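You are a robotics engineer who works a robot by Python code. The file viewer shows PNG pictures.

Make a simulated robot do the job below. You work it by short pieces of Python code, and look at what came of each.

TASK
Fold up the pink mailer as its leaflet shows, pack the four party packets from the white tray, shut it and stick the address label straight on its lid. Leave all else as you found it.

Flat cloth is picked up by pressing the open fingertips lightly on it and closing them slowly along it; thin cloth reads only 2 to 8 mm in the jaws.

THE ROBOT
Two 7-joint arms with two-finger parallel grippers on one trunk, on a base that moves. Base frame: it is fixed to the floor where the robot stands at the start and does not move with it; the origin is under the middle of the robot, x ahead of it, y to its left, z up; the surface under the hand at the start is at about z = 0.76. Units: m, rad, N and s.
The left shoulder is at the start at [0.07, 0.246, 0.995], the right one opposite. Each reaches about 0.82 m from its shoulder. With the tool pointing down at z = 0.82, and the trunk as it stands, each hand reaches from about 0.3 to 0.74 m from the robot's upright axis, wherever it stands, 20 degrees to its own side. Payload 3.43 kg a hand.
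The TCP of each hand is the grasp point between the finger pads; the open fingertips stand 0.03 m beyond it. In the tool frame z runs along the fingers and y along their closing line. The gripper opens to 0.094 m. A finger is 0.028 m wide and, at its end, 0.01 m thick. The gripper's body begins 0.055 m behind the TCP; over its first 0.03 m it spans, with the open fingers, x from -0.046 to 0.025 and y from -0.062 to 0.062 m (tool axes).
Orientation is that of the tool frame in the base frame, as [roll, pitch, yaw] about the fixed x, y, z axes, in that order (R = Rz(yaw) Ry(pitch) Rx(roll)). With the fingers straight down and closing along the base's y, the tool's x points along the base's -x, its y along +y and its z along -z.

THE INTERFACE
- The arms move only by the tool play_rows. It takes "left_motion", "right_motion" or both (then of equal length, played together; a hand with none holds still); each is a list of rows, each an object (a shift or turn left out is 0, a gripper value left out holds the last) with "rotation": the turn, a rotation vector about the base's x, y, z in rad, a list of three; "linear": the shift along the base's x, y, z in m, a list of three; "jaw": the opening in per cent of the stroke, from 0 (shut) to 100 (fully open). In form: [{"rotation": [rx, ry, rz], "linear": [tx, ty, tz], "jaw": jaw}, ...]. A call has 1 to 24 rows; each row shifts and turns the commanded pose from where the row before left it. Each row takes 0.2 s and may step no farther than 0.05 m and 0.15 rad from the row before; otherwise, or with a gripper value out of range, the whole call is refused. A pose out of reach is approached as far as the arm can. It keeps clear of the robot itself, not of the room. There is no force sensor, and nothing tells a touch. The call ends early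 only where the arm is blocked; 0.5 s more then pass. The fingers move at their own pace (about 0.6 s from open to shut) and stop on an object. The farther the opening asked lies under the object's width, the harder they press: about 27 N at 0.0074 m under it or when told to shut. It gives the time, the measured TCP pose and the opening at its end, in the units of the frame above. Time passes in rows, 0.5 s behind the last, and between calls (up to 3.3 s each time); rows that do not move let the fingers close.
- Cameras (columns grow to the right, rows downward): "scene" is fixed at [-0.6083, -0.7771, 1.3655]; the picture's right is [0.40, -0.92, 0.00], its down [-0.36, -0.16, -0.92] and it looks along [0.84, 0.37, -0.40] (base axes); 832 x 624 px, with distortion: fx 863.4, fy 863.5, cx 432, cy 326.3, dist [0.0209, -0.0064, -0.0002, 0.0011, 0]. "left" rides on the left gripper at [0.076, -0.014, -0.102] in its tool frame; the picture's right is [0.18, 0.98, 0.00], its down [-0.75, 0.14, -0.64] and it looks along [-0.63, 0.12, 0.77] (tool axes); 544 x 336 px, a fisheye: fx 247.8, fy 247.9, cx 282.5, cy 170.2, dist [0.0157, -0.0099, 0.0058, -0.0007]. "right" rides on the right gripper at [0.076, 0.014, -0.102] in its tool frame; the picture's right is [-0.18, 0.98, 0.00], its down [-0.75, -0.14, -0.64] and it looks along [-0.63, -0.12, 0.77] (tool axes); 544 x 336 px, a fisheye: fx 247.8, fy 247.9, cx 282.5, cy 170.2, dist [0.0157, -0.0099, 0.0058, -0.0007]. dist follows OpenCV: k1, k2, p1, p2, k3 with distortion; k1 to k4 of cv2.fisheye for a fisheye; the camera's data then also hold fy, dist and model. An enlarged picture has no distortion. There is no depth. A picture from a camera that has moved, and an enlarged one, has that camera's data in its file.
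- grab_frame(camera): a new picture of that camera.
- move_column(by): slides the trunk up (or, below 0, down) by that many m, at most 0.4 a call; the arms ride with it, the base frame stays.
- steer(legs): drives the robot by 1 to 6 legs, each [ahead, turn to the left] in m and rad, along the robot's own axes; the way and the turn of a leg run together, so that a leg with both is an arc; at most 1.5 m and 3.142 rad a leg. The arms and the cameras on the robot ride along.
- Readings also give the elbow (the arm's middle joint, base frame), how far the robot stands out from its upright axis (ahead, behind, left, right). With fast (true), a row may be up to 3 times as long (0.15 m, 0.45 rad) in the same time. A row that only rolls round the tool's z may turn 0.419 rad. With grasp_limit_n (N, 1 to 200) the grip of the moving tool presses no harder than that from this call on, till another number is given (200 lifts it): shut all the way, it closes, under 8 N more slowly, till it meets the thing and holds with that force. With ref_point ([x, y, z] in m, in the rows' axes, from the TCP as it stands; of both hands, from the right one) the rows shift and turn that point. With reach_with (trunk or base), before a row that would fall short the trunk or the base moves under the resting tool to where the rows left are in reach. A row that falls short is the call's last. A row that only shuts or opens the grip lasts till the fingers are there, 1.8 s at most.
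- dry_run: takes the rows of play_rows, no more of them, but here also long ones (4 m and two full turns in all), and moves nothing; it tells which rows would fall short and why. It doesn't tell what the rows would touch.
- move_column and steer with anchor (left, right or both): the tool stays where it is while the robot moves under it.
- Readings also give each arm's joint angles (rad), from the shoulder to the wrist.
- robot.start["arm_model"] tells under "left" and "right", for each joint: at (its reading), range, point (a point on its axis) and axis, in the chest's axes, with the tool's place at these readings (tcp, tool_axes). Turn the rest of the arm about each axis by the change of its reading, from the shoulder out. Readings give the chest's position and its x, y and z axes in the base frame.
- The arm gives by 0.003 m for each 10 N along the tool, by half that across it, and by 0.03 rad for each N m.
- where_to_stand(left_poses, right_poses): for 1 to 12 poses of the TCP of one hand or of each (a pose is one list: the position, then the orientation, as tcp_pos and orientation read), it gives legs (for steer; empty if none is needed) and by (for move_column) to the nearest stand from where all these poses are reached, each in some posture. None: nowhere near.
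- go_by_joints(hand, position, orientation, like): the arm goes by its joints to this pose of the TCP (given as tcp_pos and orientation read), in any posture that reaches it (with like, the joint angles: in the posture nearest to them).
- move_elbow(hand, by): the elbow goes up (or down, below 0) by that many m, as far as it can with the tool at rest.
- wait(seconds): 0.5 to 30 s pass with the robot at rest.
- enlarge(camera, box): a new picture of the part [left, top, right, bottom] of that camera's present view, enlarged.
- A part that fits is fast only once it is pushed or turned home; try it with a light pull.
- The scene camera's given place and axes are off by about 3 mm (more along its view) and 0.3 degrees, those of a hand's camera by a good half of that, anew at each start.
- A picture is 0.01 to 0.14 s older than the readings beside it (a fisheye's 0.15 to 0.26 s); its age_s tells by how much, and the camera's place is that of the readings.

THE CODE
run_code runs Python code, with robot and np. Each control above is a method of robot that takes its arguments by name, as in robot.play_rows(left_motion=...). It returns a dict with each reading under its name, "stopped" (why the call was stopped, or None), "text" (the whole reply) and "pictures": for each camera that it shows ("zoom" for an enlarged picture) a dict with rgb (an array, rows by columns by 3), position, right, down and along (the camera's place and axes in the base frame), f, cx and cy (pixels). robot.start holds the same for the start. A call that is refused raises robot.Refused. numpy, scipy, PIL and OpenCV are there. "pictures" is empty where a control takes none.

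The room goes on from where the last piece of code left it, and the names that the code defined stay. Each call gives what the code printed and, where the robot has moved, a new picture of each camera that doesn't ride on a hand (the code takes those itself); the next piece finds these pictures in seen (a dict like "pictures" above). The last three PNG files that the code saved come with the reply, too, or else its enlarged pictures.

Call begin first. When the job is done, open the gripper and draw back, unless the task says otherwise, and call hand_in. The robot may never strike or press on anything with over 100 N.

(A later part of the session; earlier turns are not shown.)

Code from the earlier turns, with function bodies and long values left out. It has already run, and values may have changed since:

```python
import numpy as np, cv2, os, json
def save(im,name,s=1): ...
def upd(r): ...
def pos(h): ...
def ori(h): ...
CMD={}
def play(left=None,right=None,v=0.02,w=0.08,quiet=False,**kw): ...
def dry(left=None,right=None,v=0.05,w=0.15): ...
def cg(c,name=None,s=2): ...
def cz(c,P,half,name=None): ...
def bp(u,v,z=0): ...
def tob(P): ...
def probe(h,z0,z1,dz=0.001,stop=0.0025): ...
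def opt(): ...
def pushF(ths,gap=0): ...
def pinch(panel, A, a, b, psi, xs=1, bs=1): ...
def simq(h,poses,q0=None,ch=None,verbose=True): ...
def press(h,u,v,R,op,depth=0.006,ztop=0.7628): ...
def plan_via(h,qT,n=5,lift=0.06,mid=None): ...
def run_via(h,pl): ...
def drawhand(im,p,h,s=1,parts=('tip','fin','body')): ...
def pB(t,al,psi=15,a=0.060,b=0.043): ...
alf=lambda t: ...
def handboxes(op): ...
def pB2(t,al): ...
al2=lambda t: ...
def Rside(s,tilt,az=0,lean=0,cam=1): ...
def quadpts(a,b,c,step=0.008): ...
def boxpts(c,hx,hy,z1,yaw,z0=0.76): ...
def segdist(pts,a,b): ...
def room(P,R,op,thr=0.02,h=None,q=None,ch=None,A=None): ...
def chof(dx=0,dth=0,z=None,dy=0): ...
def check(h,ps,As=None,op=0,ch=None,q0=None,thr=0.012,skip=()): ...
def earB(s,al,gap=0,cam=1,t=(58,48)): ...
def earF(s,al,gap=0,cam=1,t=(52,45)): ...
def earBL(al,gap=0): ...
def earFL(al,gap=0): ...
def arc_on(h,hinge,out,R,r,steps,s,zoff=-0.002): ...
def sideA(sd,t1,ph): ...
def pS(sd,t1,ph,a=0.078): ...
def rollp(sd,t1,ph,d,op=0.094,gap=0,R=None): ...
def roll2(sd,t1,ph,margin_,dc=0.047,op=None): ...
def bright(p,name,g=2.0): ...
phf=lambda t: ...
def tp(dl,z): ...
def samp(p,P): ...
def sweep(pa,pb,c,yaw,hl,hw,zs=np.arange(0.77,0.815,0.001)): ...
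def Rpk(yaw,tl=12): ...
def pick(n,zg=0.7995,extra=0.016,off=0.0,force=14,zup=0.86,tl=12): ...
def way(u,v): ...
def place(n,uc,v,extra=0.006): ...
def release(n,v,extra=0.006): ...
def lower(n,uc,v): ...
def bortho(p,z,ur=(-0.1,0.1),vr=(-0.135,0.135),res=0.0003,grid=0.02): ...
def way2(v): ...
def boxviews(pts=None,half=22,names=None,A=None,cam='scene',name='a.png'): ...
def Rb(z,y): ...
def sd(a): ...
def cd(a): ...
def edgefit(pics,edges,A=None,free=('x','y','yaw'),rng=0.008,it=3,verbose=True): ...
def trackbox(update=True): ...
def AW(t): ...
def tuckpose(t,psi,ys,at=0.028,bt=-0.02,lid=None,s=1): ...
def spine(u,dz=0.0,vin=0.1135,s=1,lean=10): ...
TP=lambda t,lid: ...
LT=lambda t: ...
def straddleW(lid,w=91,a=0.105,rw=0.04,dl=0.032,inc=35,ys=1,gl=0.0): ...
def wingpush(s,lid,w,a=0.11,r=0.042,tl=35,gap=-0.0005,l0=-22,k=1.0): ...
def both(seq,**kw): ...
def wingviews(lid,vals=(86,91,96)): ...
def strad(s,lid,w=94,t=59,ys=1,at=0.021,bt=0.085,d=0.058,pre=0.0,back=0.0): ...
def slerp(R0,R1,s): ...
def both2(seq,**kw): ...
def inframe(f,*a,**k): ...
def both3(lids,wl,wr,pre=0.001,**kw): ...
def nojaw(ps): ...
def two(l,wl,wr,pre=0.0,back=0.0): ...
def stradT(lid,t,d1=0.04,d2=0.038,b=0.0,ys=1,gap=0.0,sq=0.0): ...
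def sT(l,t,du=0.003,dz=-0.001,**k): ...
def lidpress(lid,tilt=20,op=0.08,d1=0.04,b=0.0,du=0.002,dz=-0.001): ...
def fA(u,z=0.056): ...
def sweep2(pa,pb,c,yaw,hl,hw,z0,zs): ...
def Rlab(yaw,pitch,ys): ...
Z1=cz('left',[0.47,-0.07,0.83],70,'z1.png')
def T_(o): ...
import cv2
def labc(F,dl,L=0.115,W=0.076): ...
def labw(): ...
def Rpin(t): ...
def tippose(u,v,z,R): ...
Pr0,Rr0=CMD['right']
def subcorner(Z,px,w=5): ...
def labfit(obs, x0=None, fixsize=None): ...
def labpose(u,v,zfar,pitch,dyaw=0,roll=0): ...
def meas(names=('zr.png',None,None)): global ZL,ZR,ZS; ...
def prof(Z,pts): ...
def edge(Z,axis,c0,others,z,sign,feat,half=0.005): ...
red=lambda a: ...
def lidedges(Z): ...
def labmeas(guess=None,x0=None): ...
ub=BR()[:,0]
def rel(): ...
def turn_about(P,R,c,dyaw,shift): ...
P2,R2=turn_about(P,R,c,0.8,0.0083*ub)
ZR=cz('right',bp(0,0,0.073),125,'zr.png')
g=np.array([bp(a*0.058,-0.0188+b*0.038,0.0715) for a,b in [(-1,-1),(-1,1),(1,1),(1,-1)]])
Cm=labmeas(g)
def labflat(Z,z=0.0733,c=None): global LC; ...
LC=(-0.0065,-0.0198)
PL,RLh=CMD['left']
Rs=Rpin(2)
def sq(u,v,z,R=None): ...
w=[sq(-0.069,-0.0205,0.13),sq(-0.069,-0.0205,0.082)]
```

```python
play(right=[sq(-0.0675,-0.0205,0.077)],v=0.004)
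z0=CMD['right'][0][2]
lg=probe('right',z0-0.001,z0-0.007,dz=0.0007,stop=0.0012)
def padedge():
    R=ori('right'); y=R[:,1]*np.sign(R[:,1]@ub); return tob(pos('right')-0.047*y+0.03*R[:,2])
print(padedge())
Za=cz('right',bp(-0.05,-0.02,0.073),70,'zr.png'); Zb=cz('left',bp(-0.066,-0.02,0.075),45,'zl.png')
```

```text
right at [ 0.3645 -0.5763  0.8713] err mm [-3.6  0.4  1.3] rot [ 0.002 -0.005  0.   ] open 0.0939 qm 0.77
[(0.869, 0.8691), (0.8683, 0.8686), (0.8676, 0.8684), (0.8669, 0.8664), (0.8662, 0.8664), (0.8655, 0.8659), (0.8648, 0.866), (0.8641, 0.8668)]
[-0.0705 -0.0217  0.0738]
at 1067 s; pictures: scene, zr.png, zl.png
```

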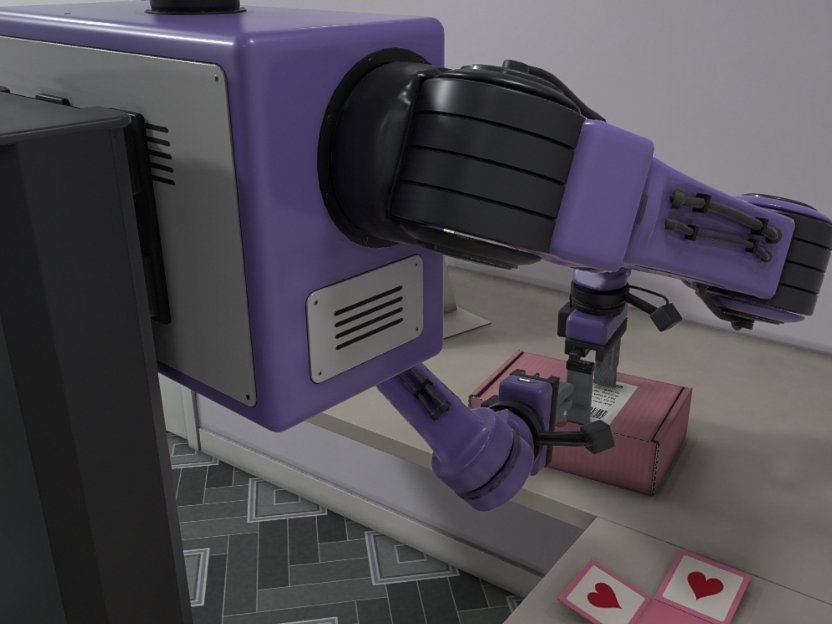

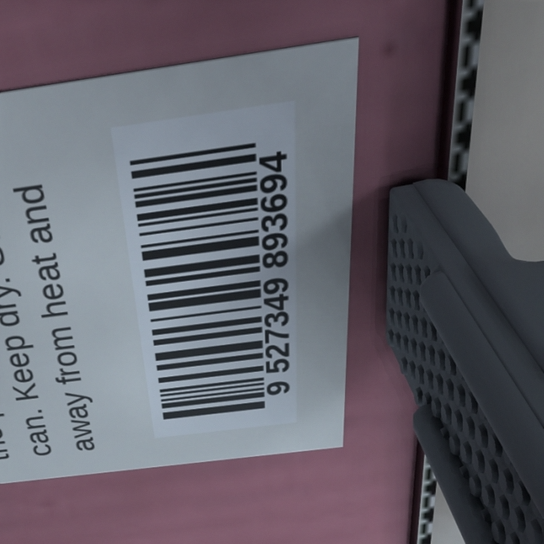

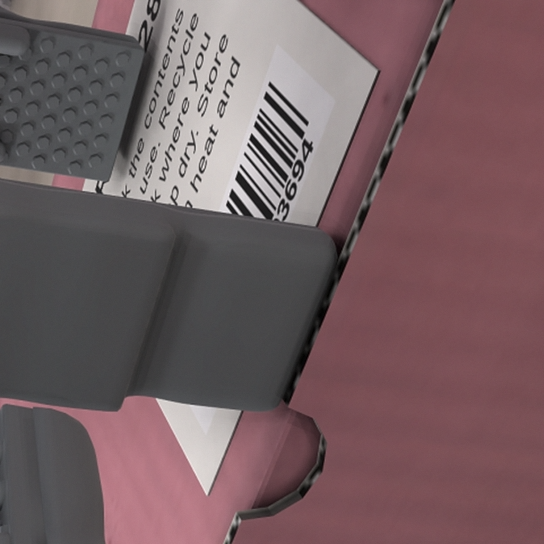

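```python
Pn,Rn=CMD['right']; Pn=Pn.copy(); Pn[2]=0.8650
S0=cg('scene')
play(right=[(Pn,Rn),(Pn+0.009*ub,Rn)],v=0.002)
print(padedge())
Za2=cz('right',bp(-0.05,-0.02,0.073),70,'zr.png'); Zb2=cz('left',bp(-0.066,-0.02,0.075),45,'zl.png')
def near_gap(Z,un,zz=0.0733):
    n=edge(Z,'u',un,np.r_[np.linspace(-0.053,-0.042,6),np.linspace(0.002,0.014,6)],zz,1,lambda a:a[:,1],0.005)
    fr=edge(Z,'u',-0.077,np.linspace(-0.06,-0.042,10),0.0715,1,red)
    print('label near',np.round([n[0]*1000-20*np.tan(np.radians(-n[1])),n[1]],2),'lid front',np.round([fr[0]*1000-50*np.tan(np.radians(-fr[1])),fr[1]],2))
near_gap(Za,-0.064); near_gap(Za2,-0.062)
```

```text
right at [ 0.3751 -0.5782  0.8658] err mm [-1.9 -0.7  0.8] rot [ 0.004 -0.001  0.002] open 0.0939 qm 0.73
[-0.0603 -0.0214  0.0727]
label near [-65.37  -1.63] lid front [-80.57   0.02]
label near [-63.67  -1.59] lid front [-79.01   0.05]
at 1069 s; pictures: scene, zr.png, zl.png
```

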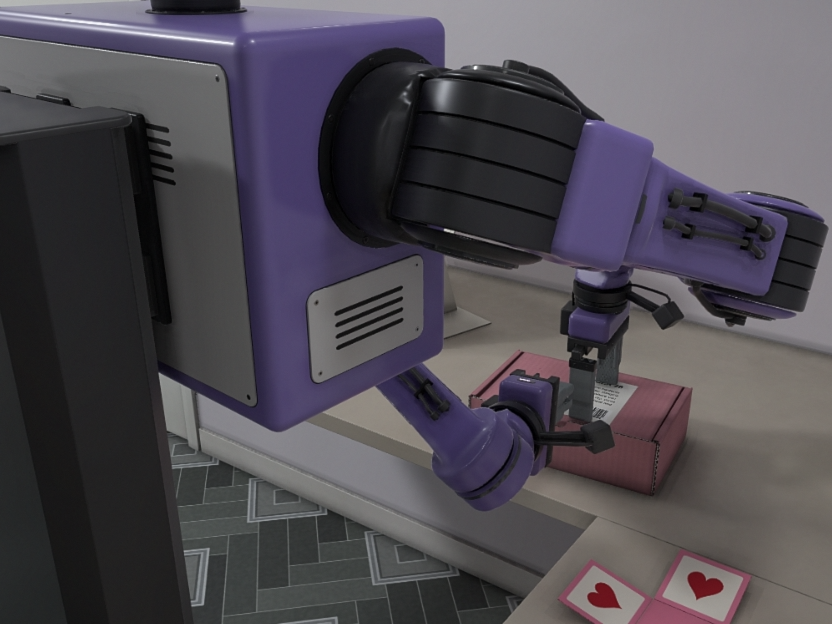

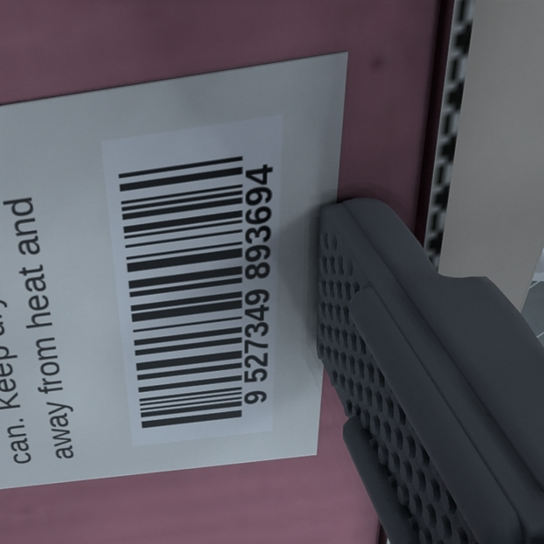

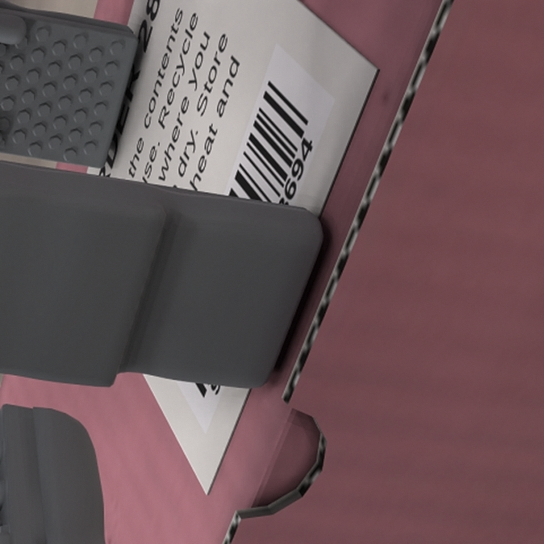

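```python
play(right=[(Pn+0.009*ub+[0,0,0.003],Rn),(Pn+0.001*ub+[0,0,0.003],Rn),(Pn+0.001*ub,Rn)],v=0.003)
print(padedge())
lg=probe('right',0.864,0.861,dz=0.001,stop=0.0022)
print(padedge())
Za=cz('right',bp(-0.05,-0.02,0.073),70,'zr.png'); Zb=cz('left',bp(-0.066,-0.02,0.075),45,'zl.png')
```

```text
right at [ 0.3669 -0.5771  0.8663] err mm [-2.2 -0.3  1.3] rot [ 0.004 -0.001  0.002] open 0.0938 qm 0.76
[-0.0686 -0.021   0.0732]
[(0.864, 0.8661), (0.863, 0.8659), (0.862, 0.8641), (0.861, 0.864)]
[-0.0698 -0.0213  0.0709]
at 1072 s; pictures: scene, zr.png, zl.png
```

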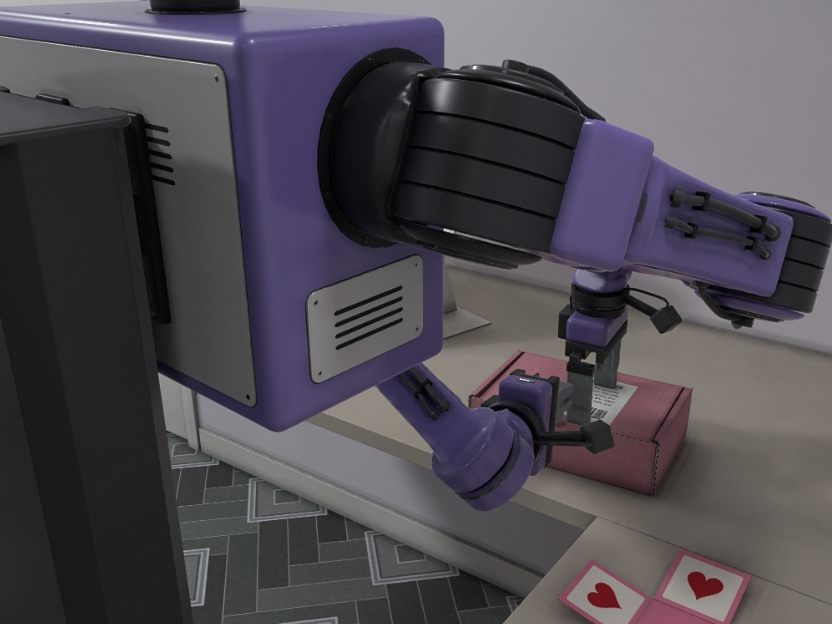

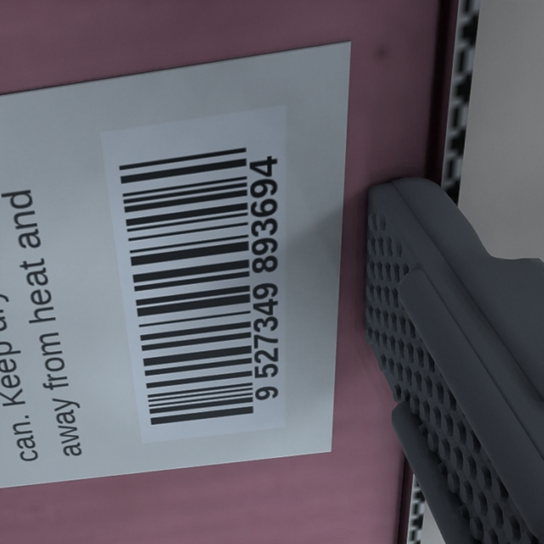

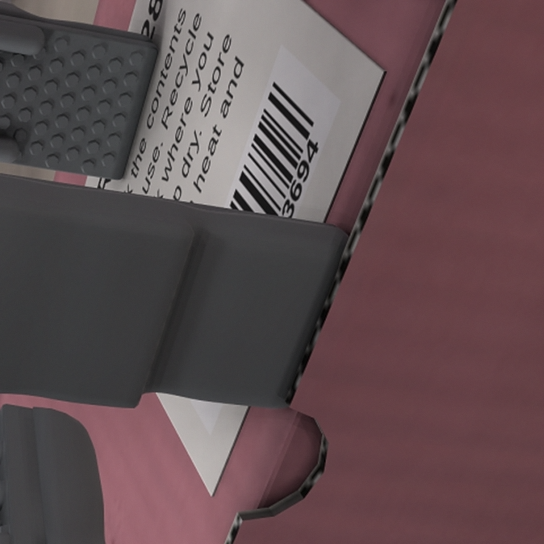

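```python
Pn,Rn=CMD['right']; Pn=Pn.copy(); Pn[2]=0.8625
play(right=[(Pn,Rn),(Pn+0.009*ub,Rn)],v=0.002)
print(padedge())
Za2=cz('right',bp(-0.05,-0.02,0.073),70,'zr.png'); Zb2=cz('left',bp(-0.066,-0.02,0.075),45,'zl.png')
near_gap(Za,-0.064); near_gap(Za2,-0.062)
```

```text
right at [ 0.3753 -0.5782  0.8635] err mm [-2.7 -0.6  1. ] rot [ 0.001 -0.001  0.001] open 0.094 qm 0.73
[-0.0601 -0.0214  0.0704]
label near [-64.1  -1.7] lid front [-79.63  -0.26]
label near [-59.95  -0.77] lid front [-75.07   0.59]
at 1074 s; pictures: scene, zr.png, zl.png
```

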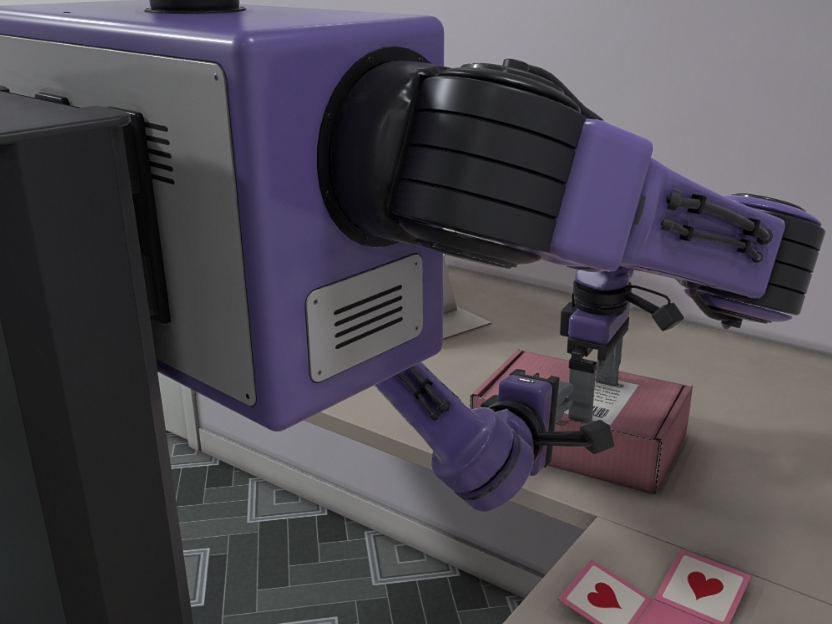

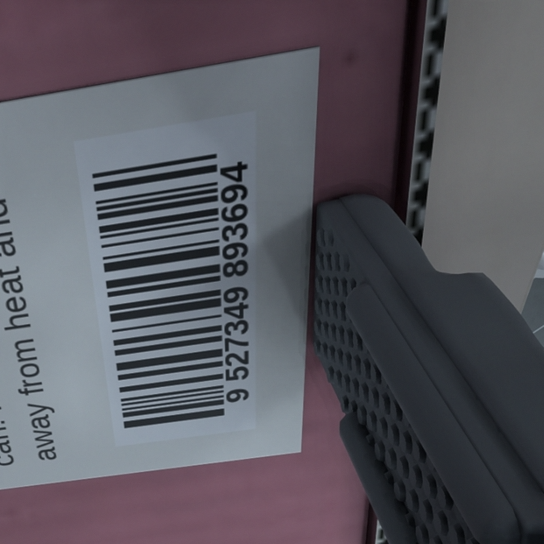

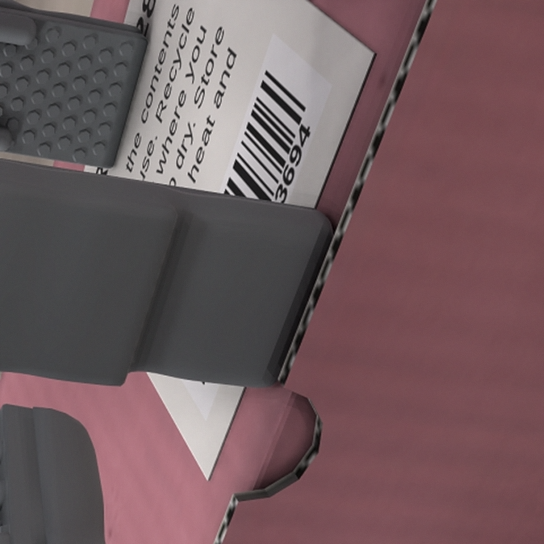

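```python
Pn,Rn=CMD['right']; Pn=Pn.copy(); Pn[2]=0.8637
play(right=[(Pn,Rn),(Pn+0.005*ub,Rn)],v=0.0015)
print(padedge())
Za3=cz('right',bp(-0.046,-0.02,0.073),70,'zr.png'); Zb3=cz('left',bp(-0.066,-0.02,0.075),45,'zl.png')
def near_gap(Z,un,uf,zz=0.0733):
    n=edge(Z,'u',un,np.r_[np.linspace(-0.053,-0.042,6),np.linspace(0.002,0.014,6)],zz,1,lambda a:a[:,1],0.005)
    fr=edge(Z,'u',uf,np.linspace(-0.06,-0.042,10),0.0715,1,red)
    print('label near',np.round([n[0]*1000-20*np.tan(np.radians(-n[1])),n[1]],2),'lid front',np.round([fr[0]*1000-50*np.tan(np.radians(-fr[1])),fr[1]],2))
near_gap(Za3,-0.058,-0.073)
```

```text
right at [ 0.3797 -0.5791  0.8645] err mm [-3.3 -1.1  0.8] rot [-0.    -0.002  0.002] open 0.0939 qm 0.72
[-0.0557 -0.022   0.0714]
label near [-59.99  -0.41] lid front [-75.19   1.2 ]
at 1075 s; pictures: scene, zr.png, zl.png
```

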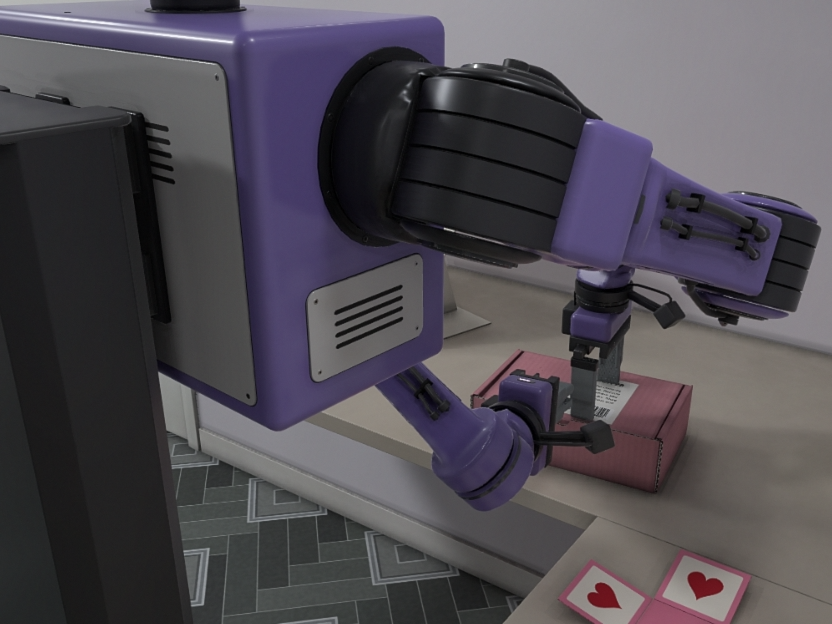

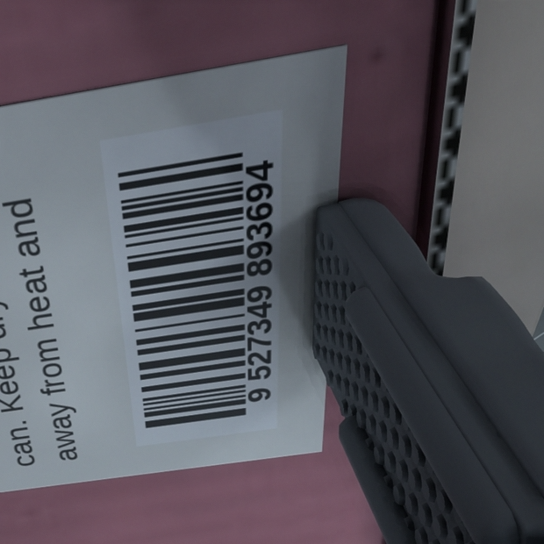

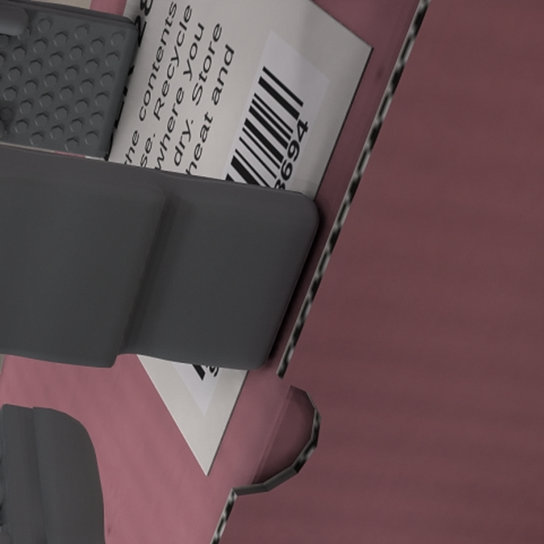

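```python
Pn,Rn=CMD['right']
play(right=[(Pn+[0,0,0.03],Rn)],v=0.01)
play(right=[(bp(0,-0.02,0.074+0.09),Rpin(8),0)],v=0.015)
PL,RLh=CMD['left']
wl=[(PL+[0.02,0.10,0.02],RLh),(np.array([0.27,-0.33,0.93]),RLh)]
print(dry(left=wl)['text'])
play(left=wl)
trackbox()
```

```text
right at [ 0.3794 -0.5799  0.8933] err mm [-3.6 -1.9 -0.4] rot [ 0.003 -0.005  0.001] open 0.0937 qm 0.74
right at [ 0.3879 -0.5794  0.9251] err mm [-1.7 -1.3 -0.3] rot [0.003 0.002 0.004] open 0.0003 qm 0.8
every row is in reach
every row is in reach
left at [ 0.27   -0.327   0.9301] err mm [0.  3.  0.1] rot [-0.002 -0.001 -0.   ] open 0.0059 qm 0.34
box shift mm [ 4.9 -0.4] dyaw 1.13 len 0.2463 match [0.95, 0.88] -> [ 0.3962 -0.559   0.7614] -3.81
at 1081 s; pictures: scene, 1798_zoom.png, 1800_zoom.png
```

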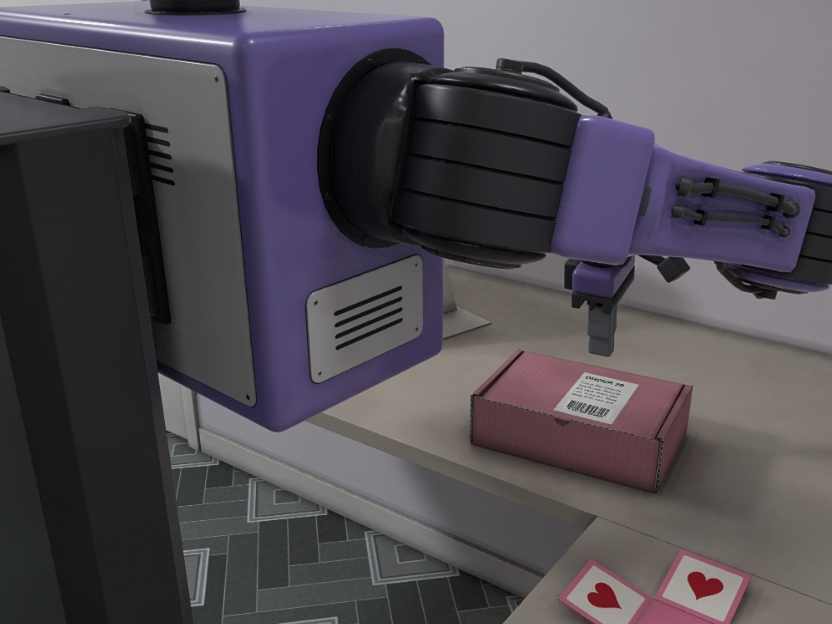

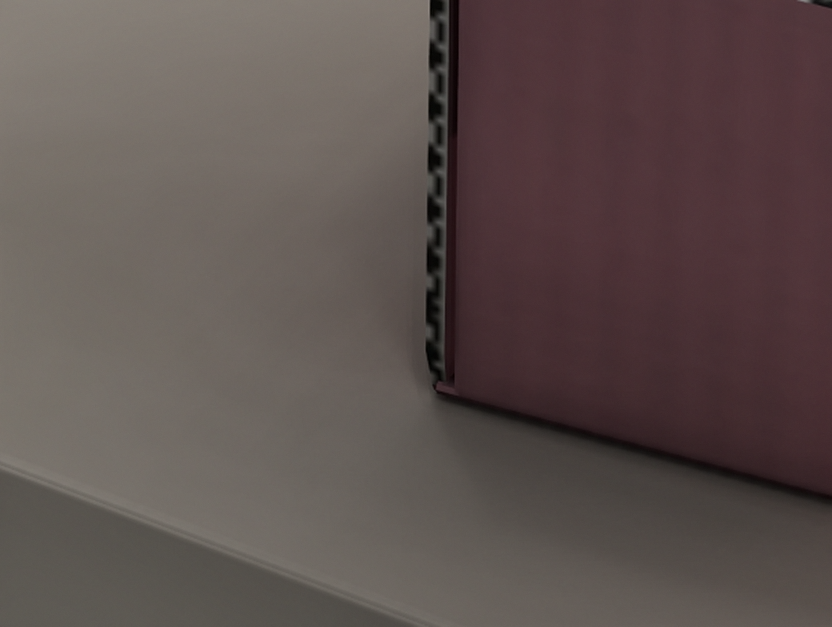

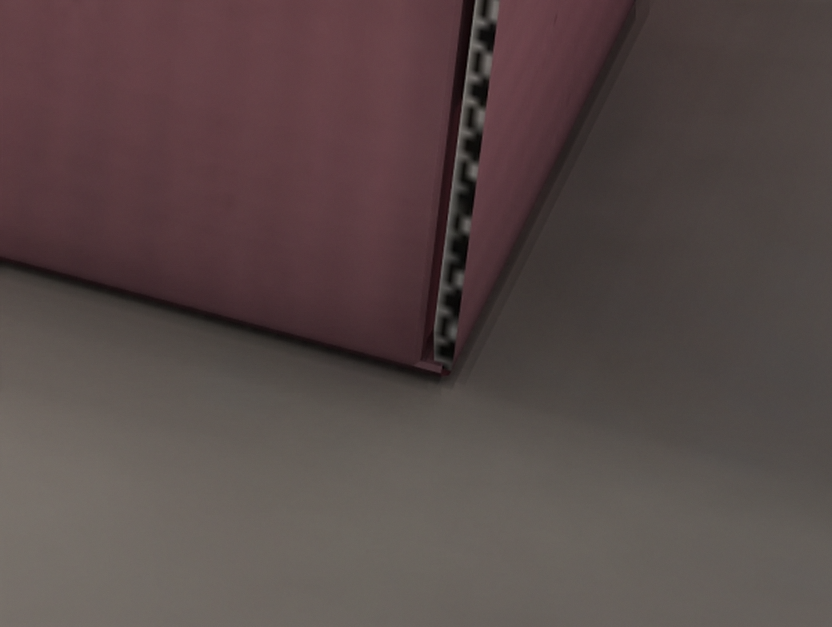

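```python
Rp=Rpin(0); LC=(-0.0065,-0.0215)
play(right=[tippose(LC[0],LC[1],0.09,Rp),tippose(LC[0],LC[1],0.077,Rp)],v=0.012)
z0=CMD['right'][0][2]
lg=probe('right',z0-0.001,z0-0.011,dz=0.001,stop=0.004)
robot.wait(seconds=1.0)
print(tob(pos('right')+0.03*ori('right')[:,2]))
Zs=cz('scene',bp(0,-0.02,0.06),120,'zs.png')
```

```text
right at [ 0.3856 -0.5805  0.8697] err mm [-2.7 -0.5  1.3] rot [ 0.001  0.001 -0.001] open 0.0003 qm 0.69
[(0.8674, 0.8683), (0.8664, 0.8655), (0.8654, 0.8664), (0.8644, 0.8662), (0.8634, 0.8648), (0.8624, 0.8644), (0.8614, 0.863), (0.8604, 0.863), (0.8594, 0.8629), (0.8584, 0.8628), (0.8574, 0.8628)]
[-0.0089 -0.0222  0.0714]
at 1089 s; pictures: scene, zs.png
```

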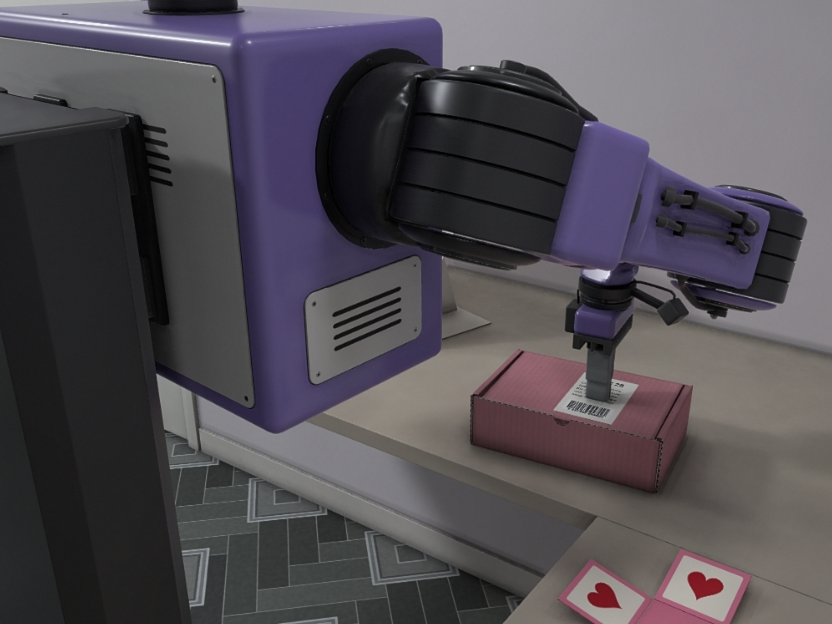

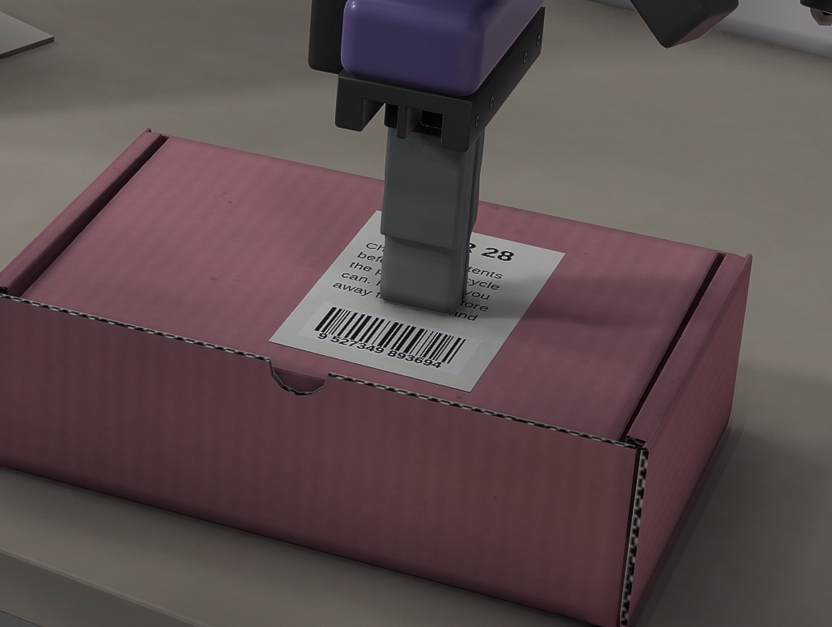

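```python
spots=[(0.044,0),(0.044,0.022),(0,0.022),(-0.044,0.022),(-0.044,0),(-0.044,-0.022),(0,-0.022),(0.044,-0.022)]
print(dry(right=[tippose(LC[0]+0.002+a,LC[1]+b,0.082,Rp) for a,b in spots])['text'])
P,R=CMD['right']; play(right=[(P+[0,0,0.017],R)],v=0.006,quiet=True)
for a,b in spots:
    zc=0.0716+a*0.012
    u,v=LC[0]+0.002+a,LC[1]+b
    play(right=[tippose(u,v,0.083,Rp)],v=0.012,quiet=True)
    play(right=[tippose(u,v,zc+0.002,Rp),tippose(u,v,zc-0.0045,Rp)],v=0.003,quiet=True)
    upd(robot.wait(seconds=0.6))
    t=tob(pos('right')+0.03*ori('right')[:,2]); print((a,b),np.round(t,4),'over mm',round((t[2]-zc+0.0045)*1000,1))
    play(right=[tippose(u,v,0.083,Rp)],v=0.006,quiet=True)
play(right=[(bp(0.0,-0.012,0.074+0.16),Rpin(15))])
trackbox()
ZR=cz('right',bp(0,0,0.073),125,'zr.png')
save(bortho(ZR,0.0728),'o.png',1)
labflat(ZR); e=lidedges(ZR)
Zs=cz('scene',bp(0,0,0.04),130,'zs.png')
```

```text
every row is in reach
every row is in reach
(0.044, 0) [ 0.0374 -0.0227  0.0743] over mm 6.7
(0.044, 0.022) [ 0.0376 -0.0005  0.0731] over mm 5.5
(0, 0.022) [-0.0076 -0.0016  0.0732] over mm 6.1
(-0.044, 0.022) [-0.0507 -0.0015  0.0715] over mm 4.9
(-0.044, 0) [-0.0512 -0.0229  0.0706] over mm 4.0
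(-0.044, -0.022) [-0.0518 -0.0446  0.0725] over mm 5.9
(0, -0.022) [-0.0058 -0.0453  0.072 ] over mm 4.9
(0.044, -0.022) [ 0.0377 -0.0439  0.0741] over mm 6.5
right at [ 0.3925 -0.572   0.995 ] err mm [-2.9 -1.1 -0.4] rot [ 0.003  0.    -0.003] open 0.0003 qm 0.86
box shift mm [ 0.1 -0. ] dyaw 0.04 len 0.2462 match [0.96, 0.86] -> [ 0.3963 -0.559   0.7614] -3.77
n [-64.35  -1.71   0.03]
f [50.29 -1.76  0.07]
r [-57.91  -1.45   0.03]
l [18.27 -0.85  0.08]
back [78.65 -0.3   0.08]
front [-79.23  -0.37   0.15]
right [-110.53   -0.44    0.15]
left [114.31   1.4    0.31]
at 1127 s; pictures: scene, zr.png, o.png, zs.png
```

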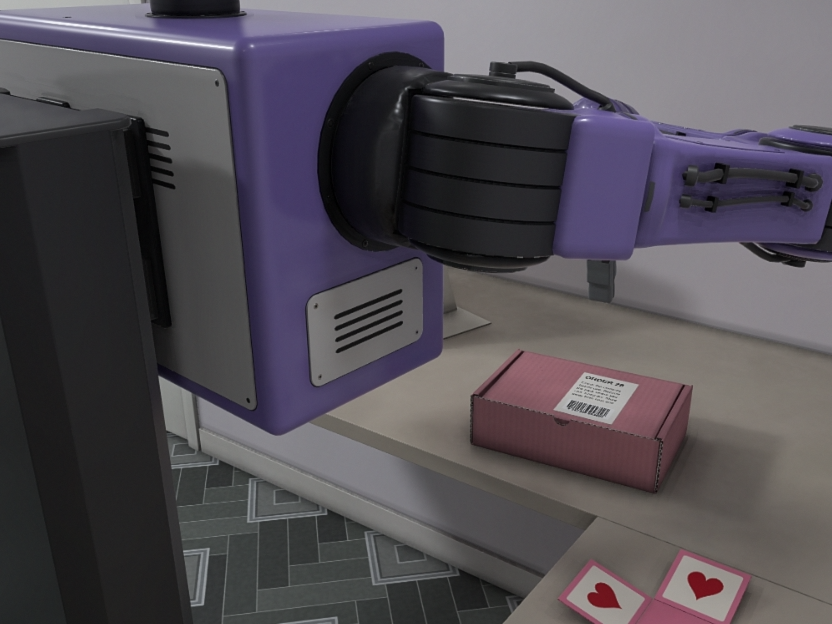

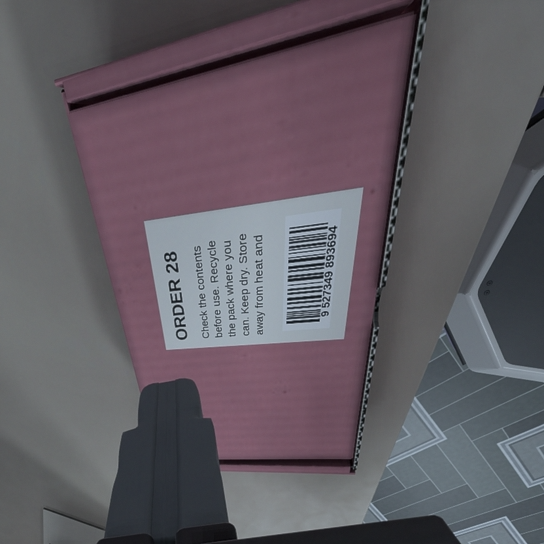

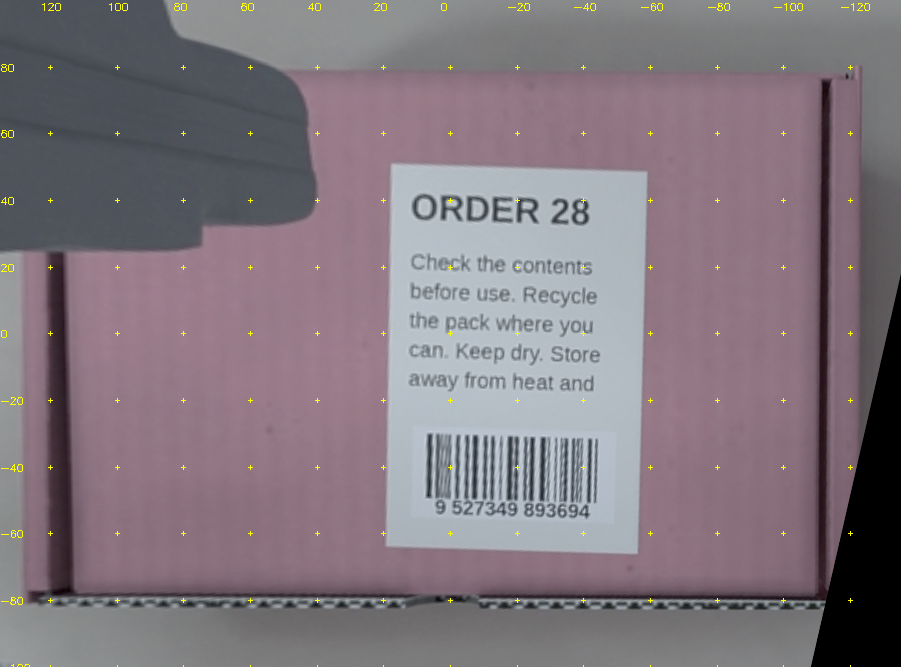

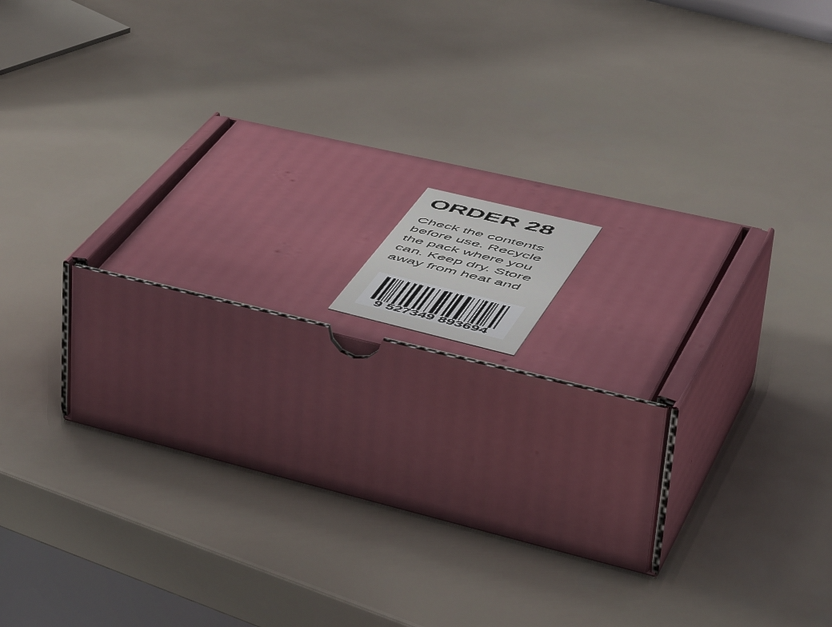

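```python
Rd0=Rlab(-12.1,0,-1)
wl=[(np.array([0.30,-0.15,0.96]),Rd0,100),(np.array([0.33,-0.03,0.97]),Rd0,100)]
play(left=wl)
Z1b=cz('left',[0.47,-0.07,0.83],70)
c=np.concatenate([Z1['rgb'],Z1b['rgb']],1); save(c,'cmp.png',1)
wr=[(np.array([0.30,-0.70,1.02]),Rpin(10),100),(np.array([0.20,-0.76,1.02]),Rr0,100)]
print(dry(right=wr)['text']); play(right=wr)
p=cg('right'); save(p['rgb'],'r.png',2)
save(robot.start['pictures']['scene']['rgb'],'start.png',1)
```

```text
left at [ 0.3296 -0.0289  0.9693] err mm [-0.4  1.1 -0.7] rot [ 0.001  0.001 -0.002] open 0.0936 qm 0.34
every row is in reach
every row is in reach
right at [ 0.1979 -0.7615  1.0192] err mm [-2.1 -1.5 -0.8] rot [ 0.003  0.003 -0.001] open 0.0939 qm 0.43
at 1136 s; pictures: scene, cmp.png, r.png, start.png
```

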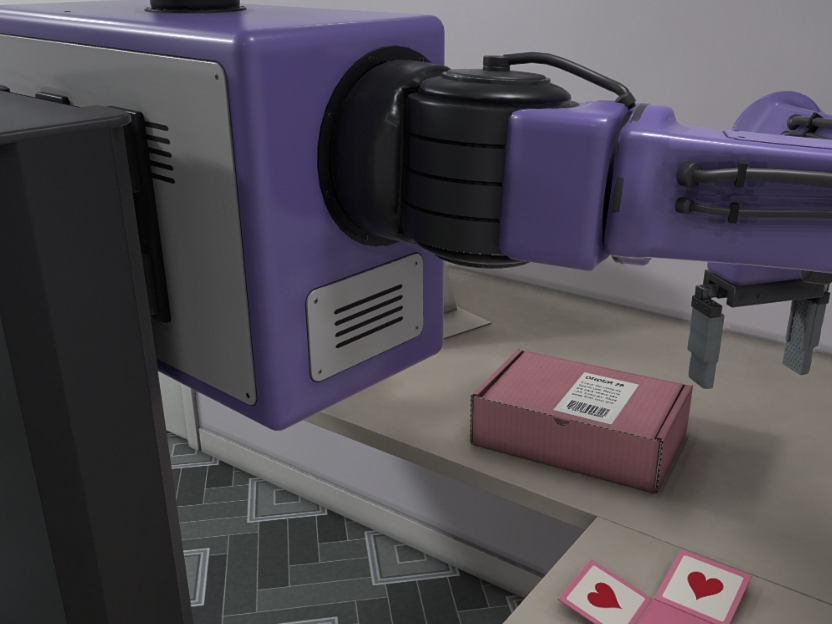

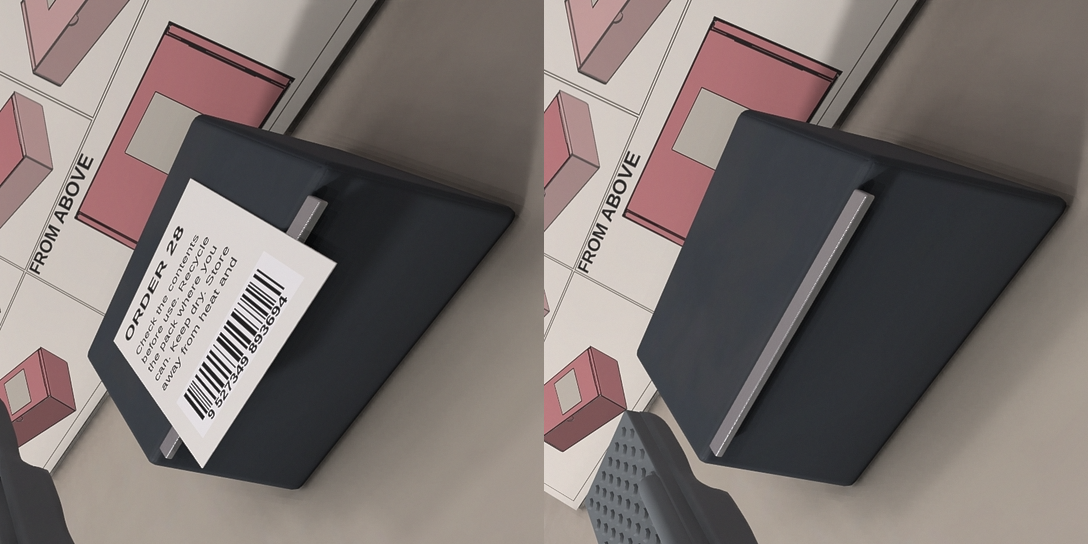

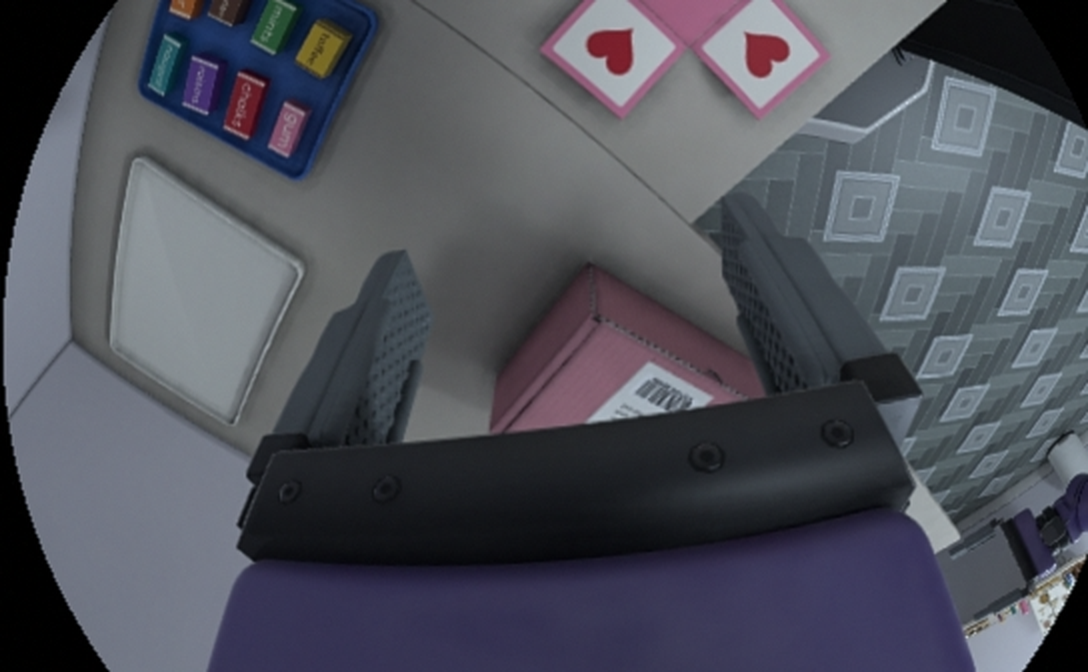

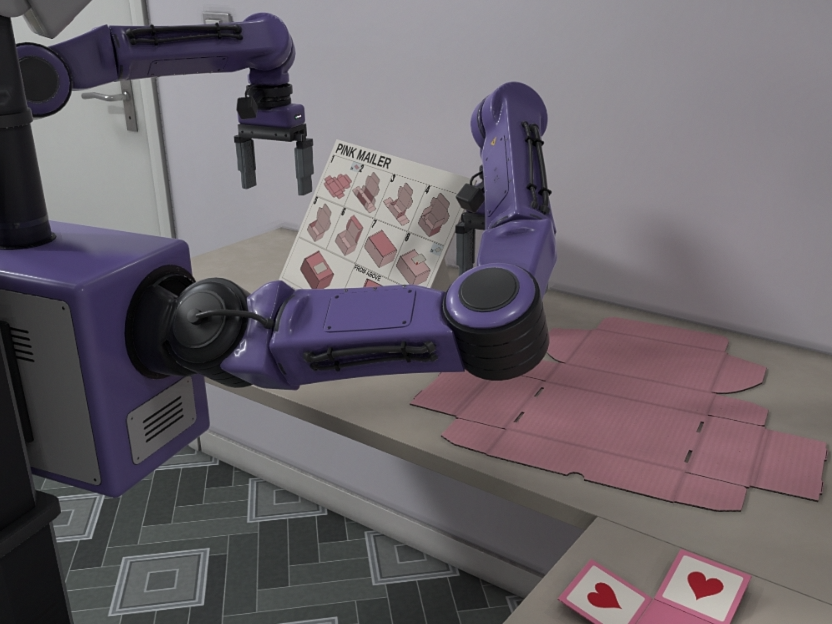

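```python
A=cz('scene',bp(0,0,0.04),130)
upd(robot.wait(seconds=10))
B=cz('scene',bp(0,0,0.04),130,'final.png')
g=lambda p:cv2.GaussianBlur(cv2.cvtColor(p['rgb'],cv2.COLOR_RGB2GRAY).astype(np.float32),(0,0),1)
print(cv2.phaseCorrelate(g(A)[150:380,300:640],g(B)[150:380,300:640]))
print(pos('left'),pos('right'))
```

```text
((0.002022842994762186, 0.005774892673429122), 0.9975359142488903)
[ 0.3294 -0.0289  0.9694] [ 0.1977 -0.7615  1.0193]
at 1146 s; pictures: scene, final.png
```

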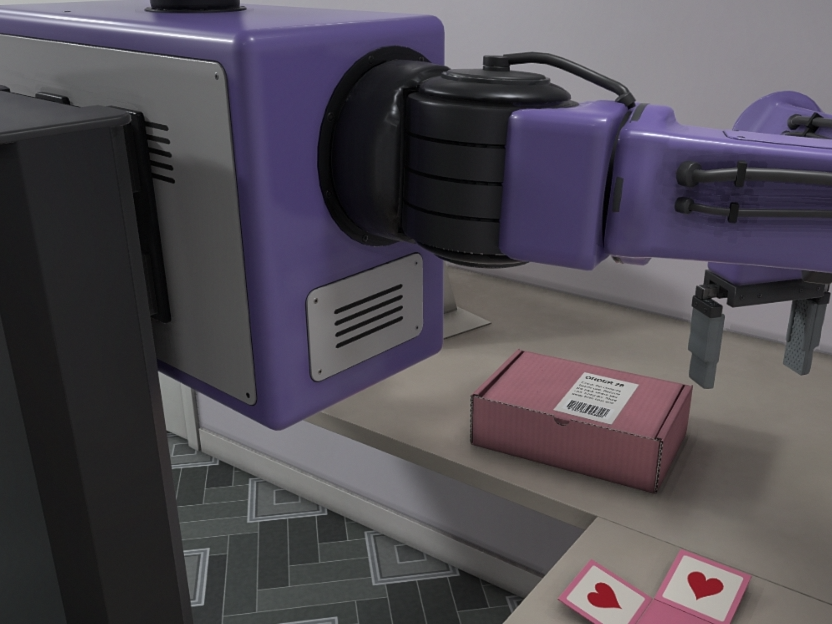

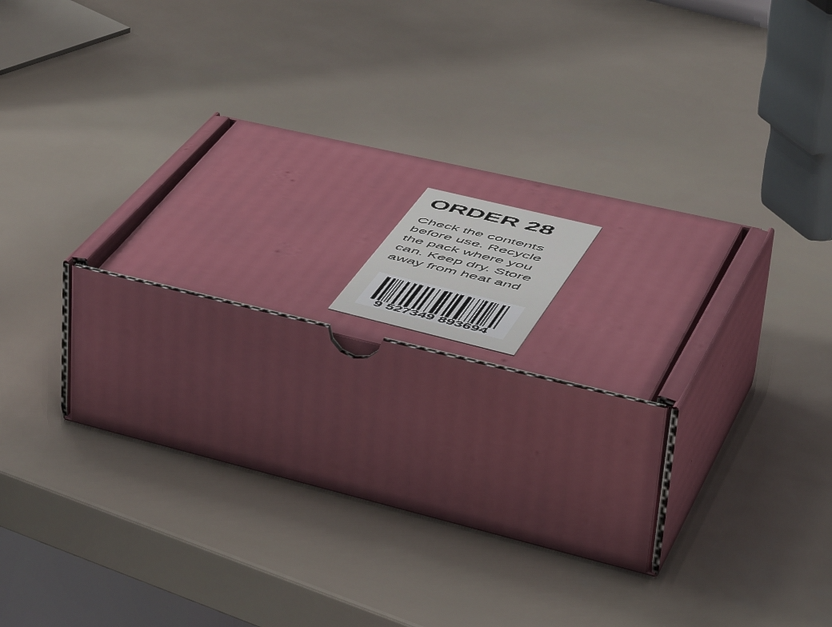

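Request:
hand_in()

```text
Handed in.
```

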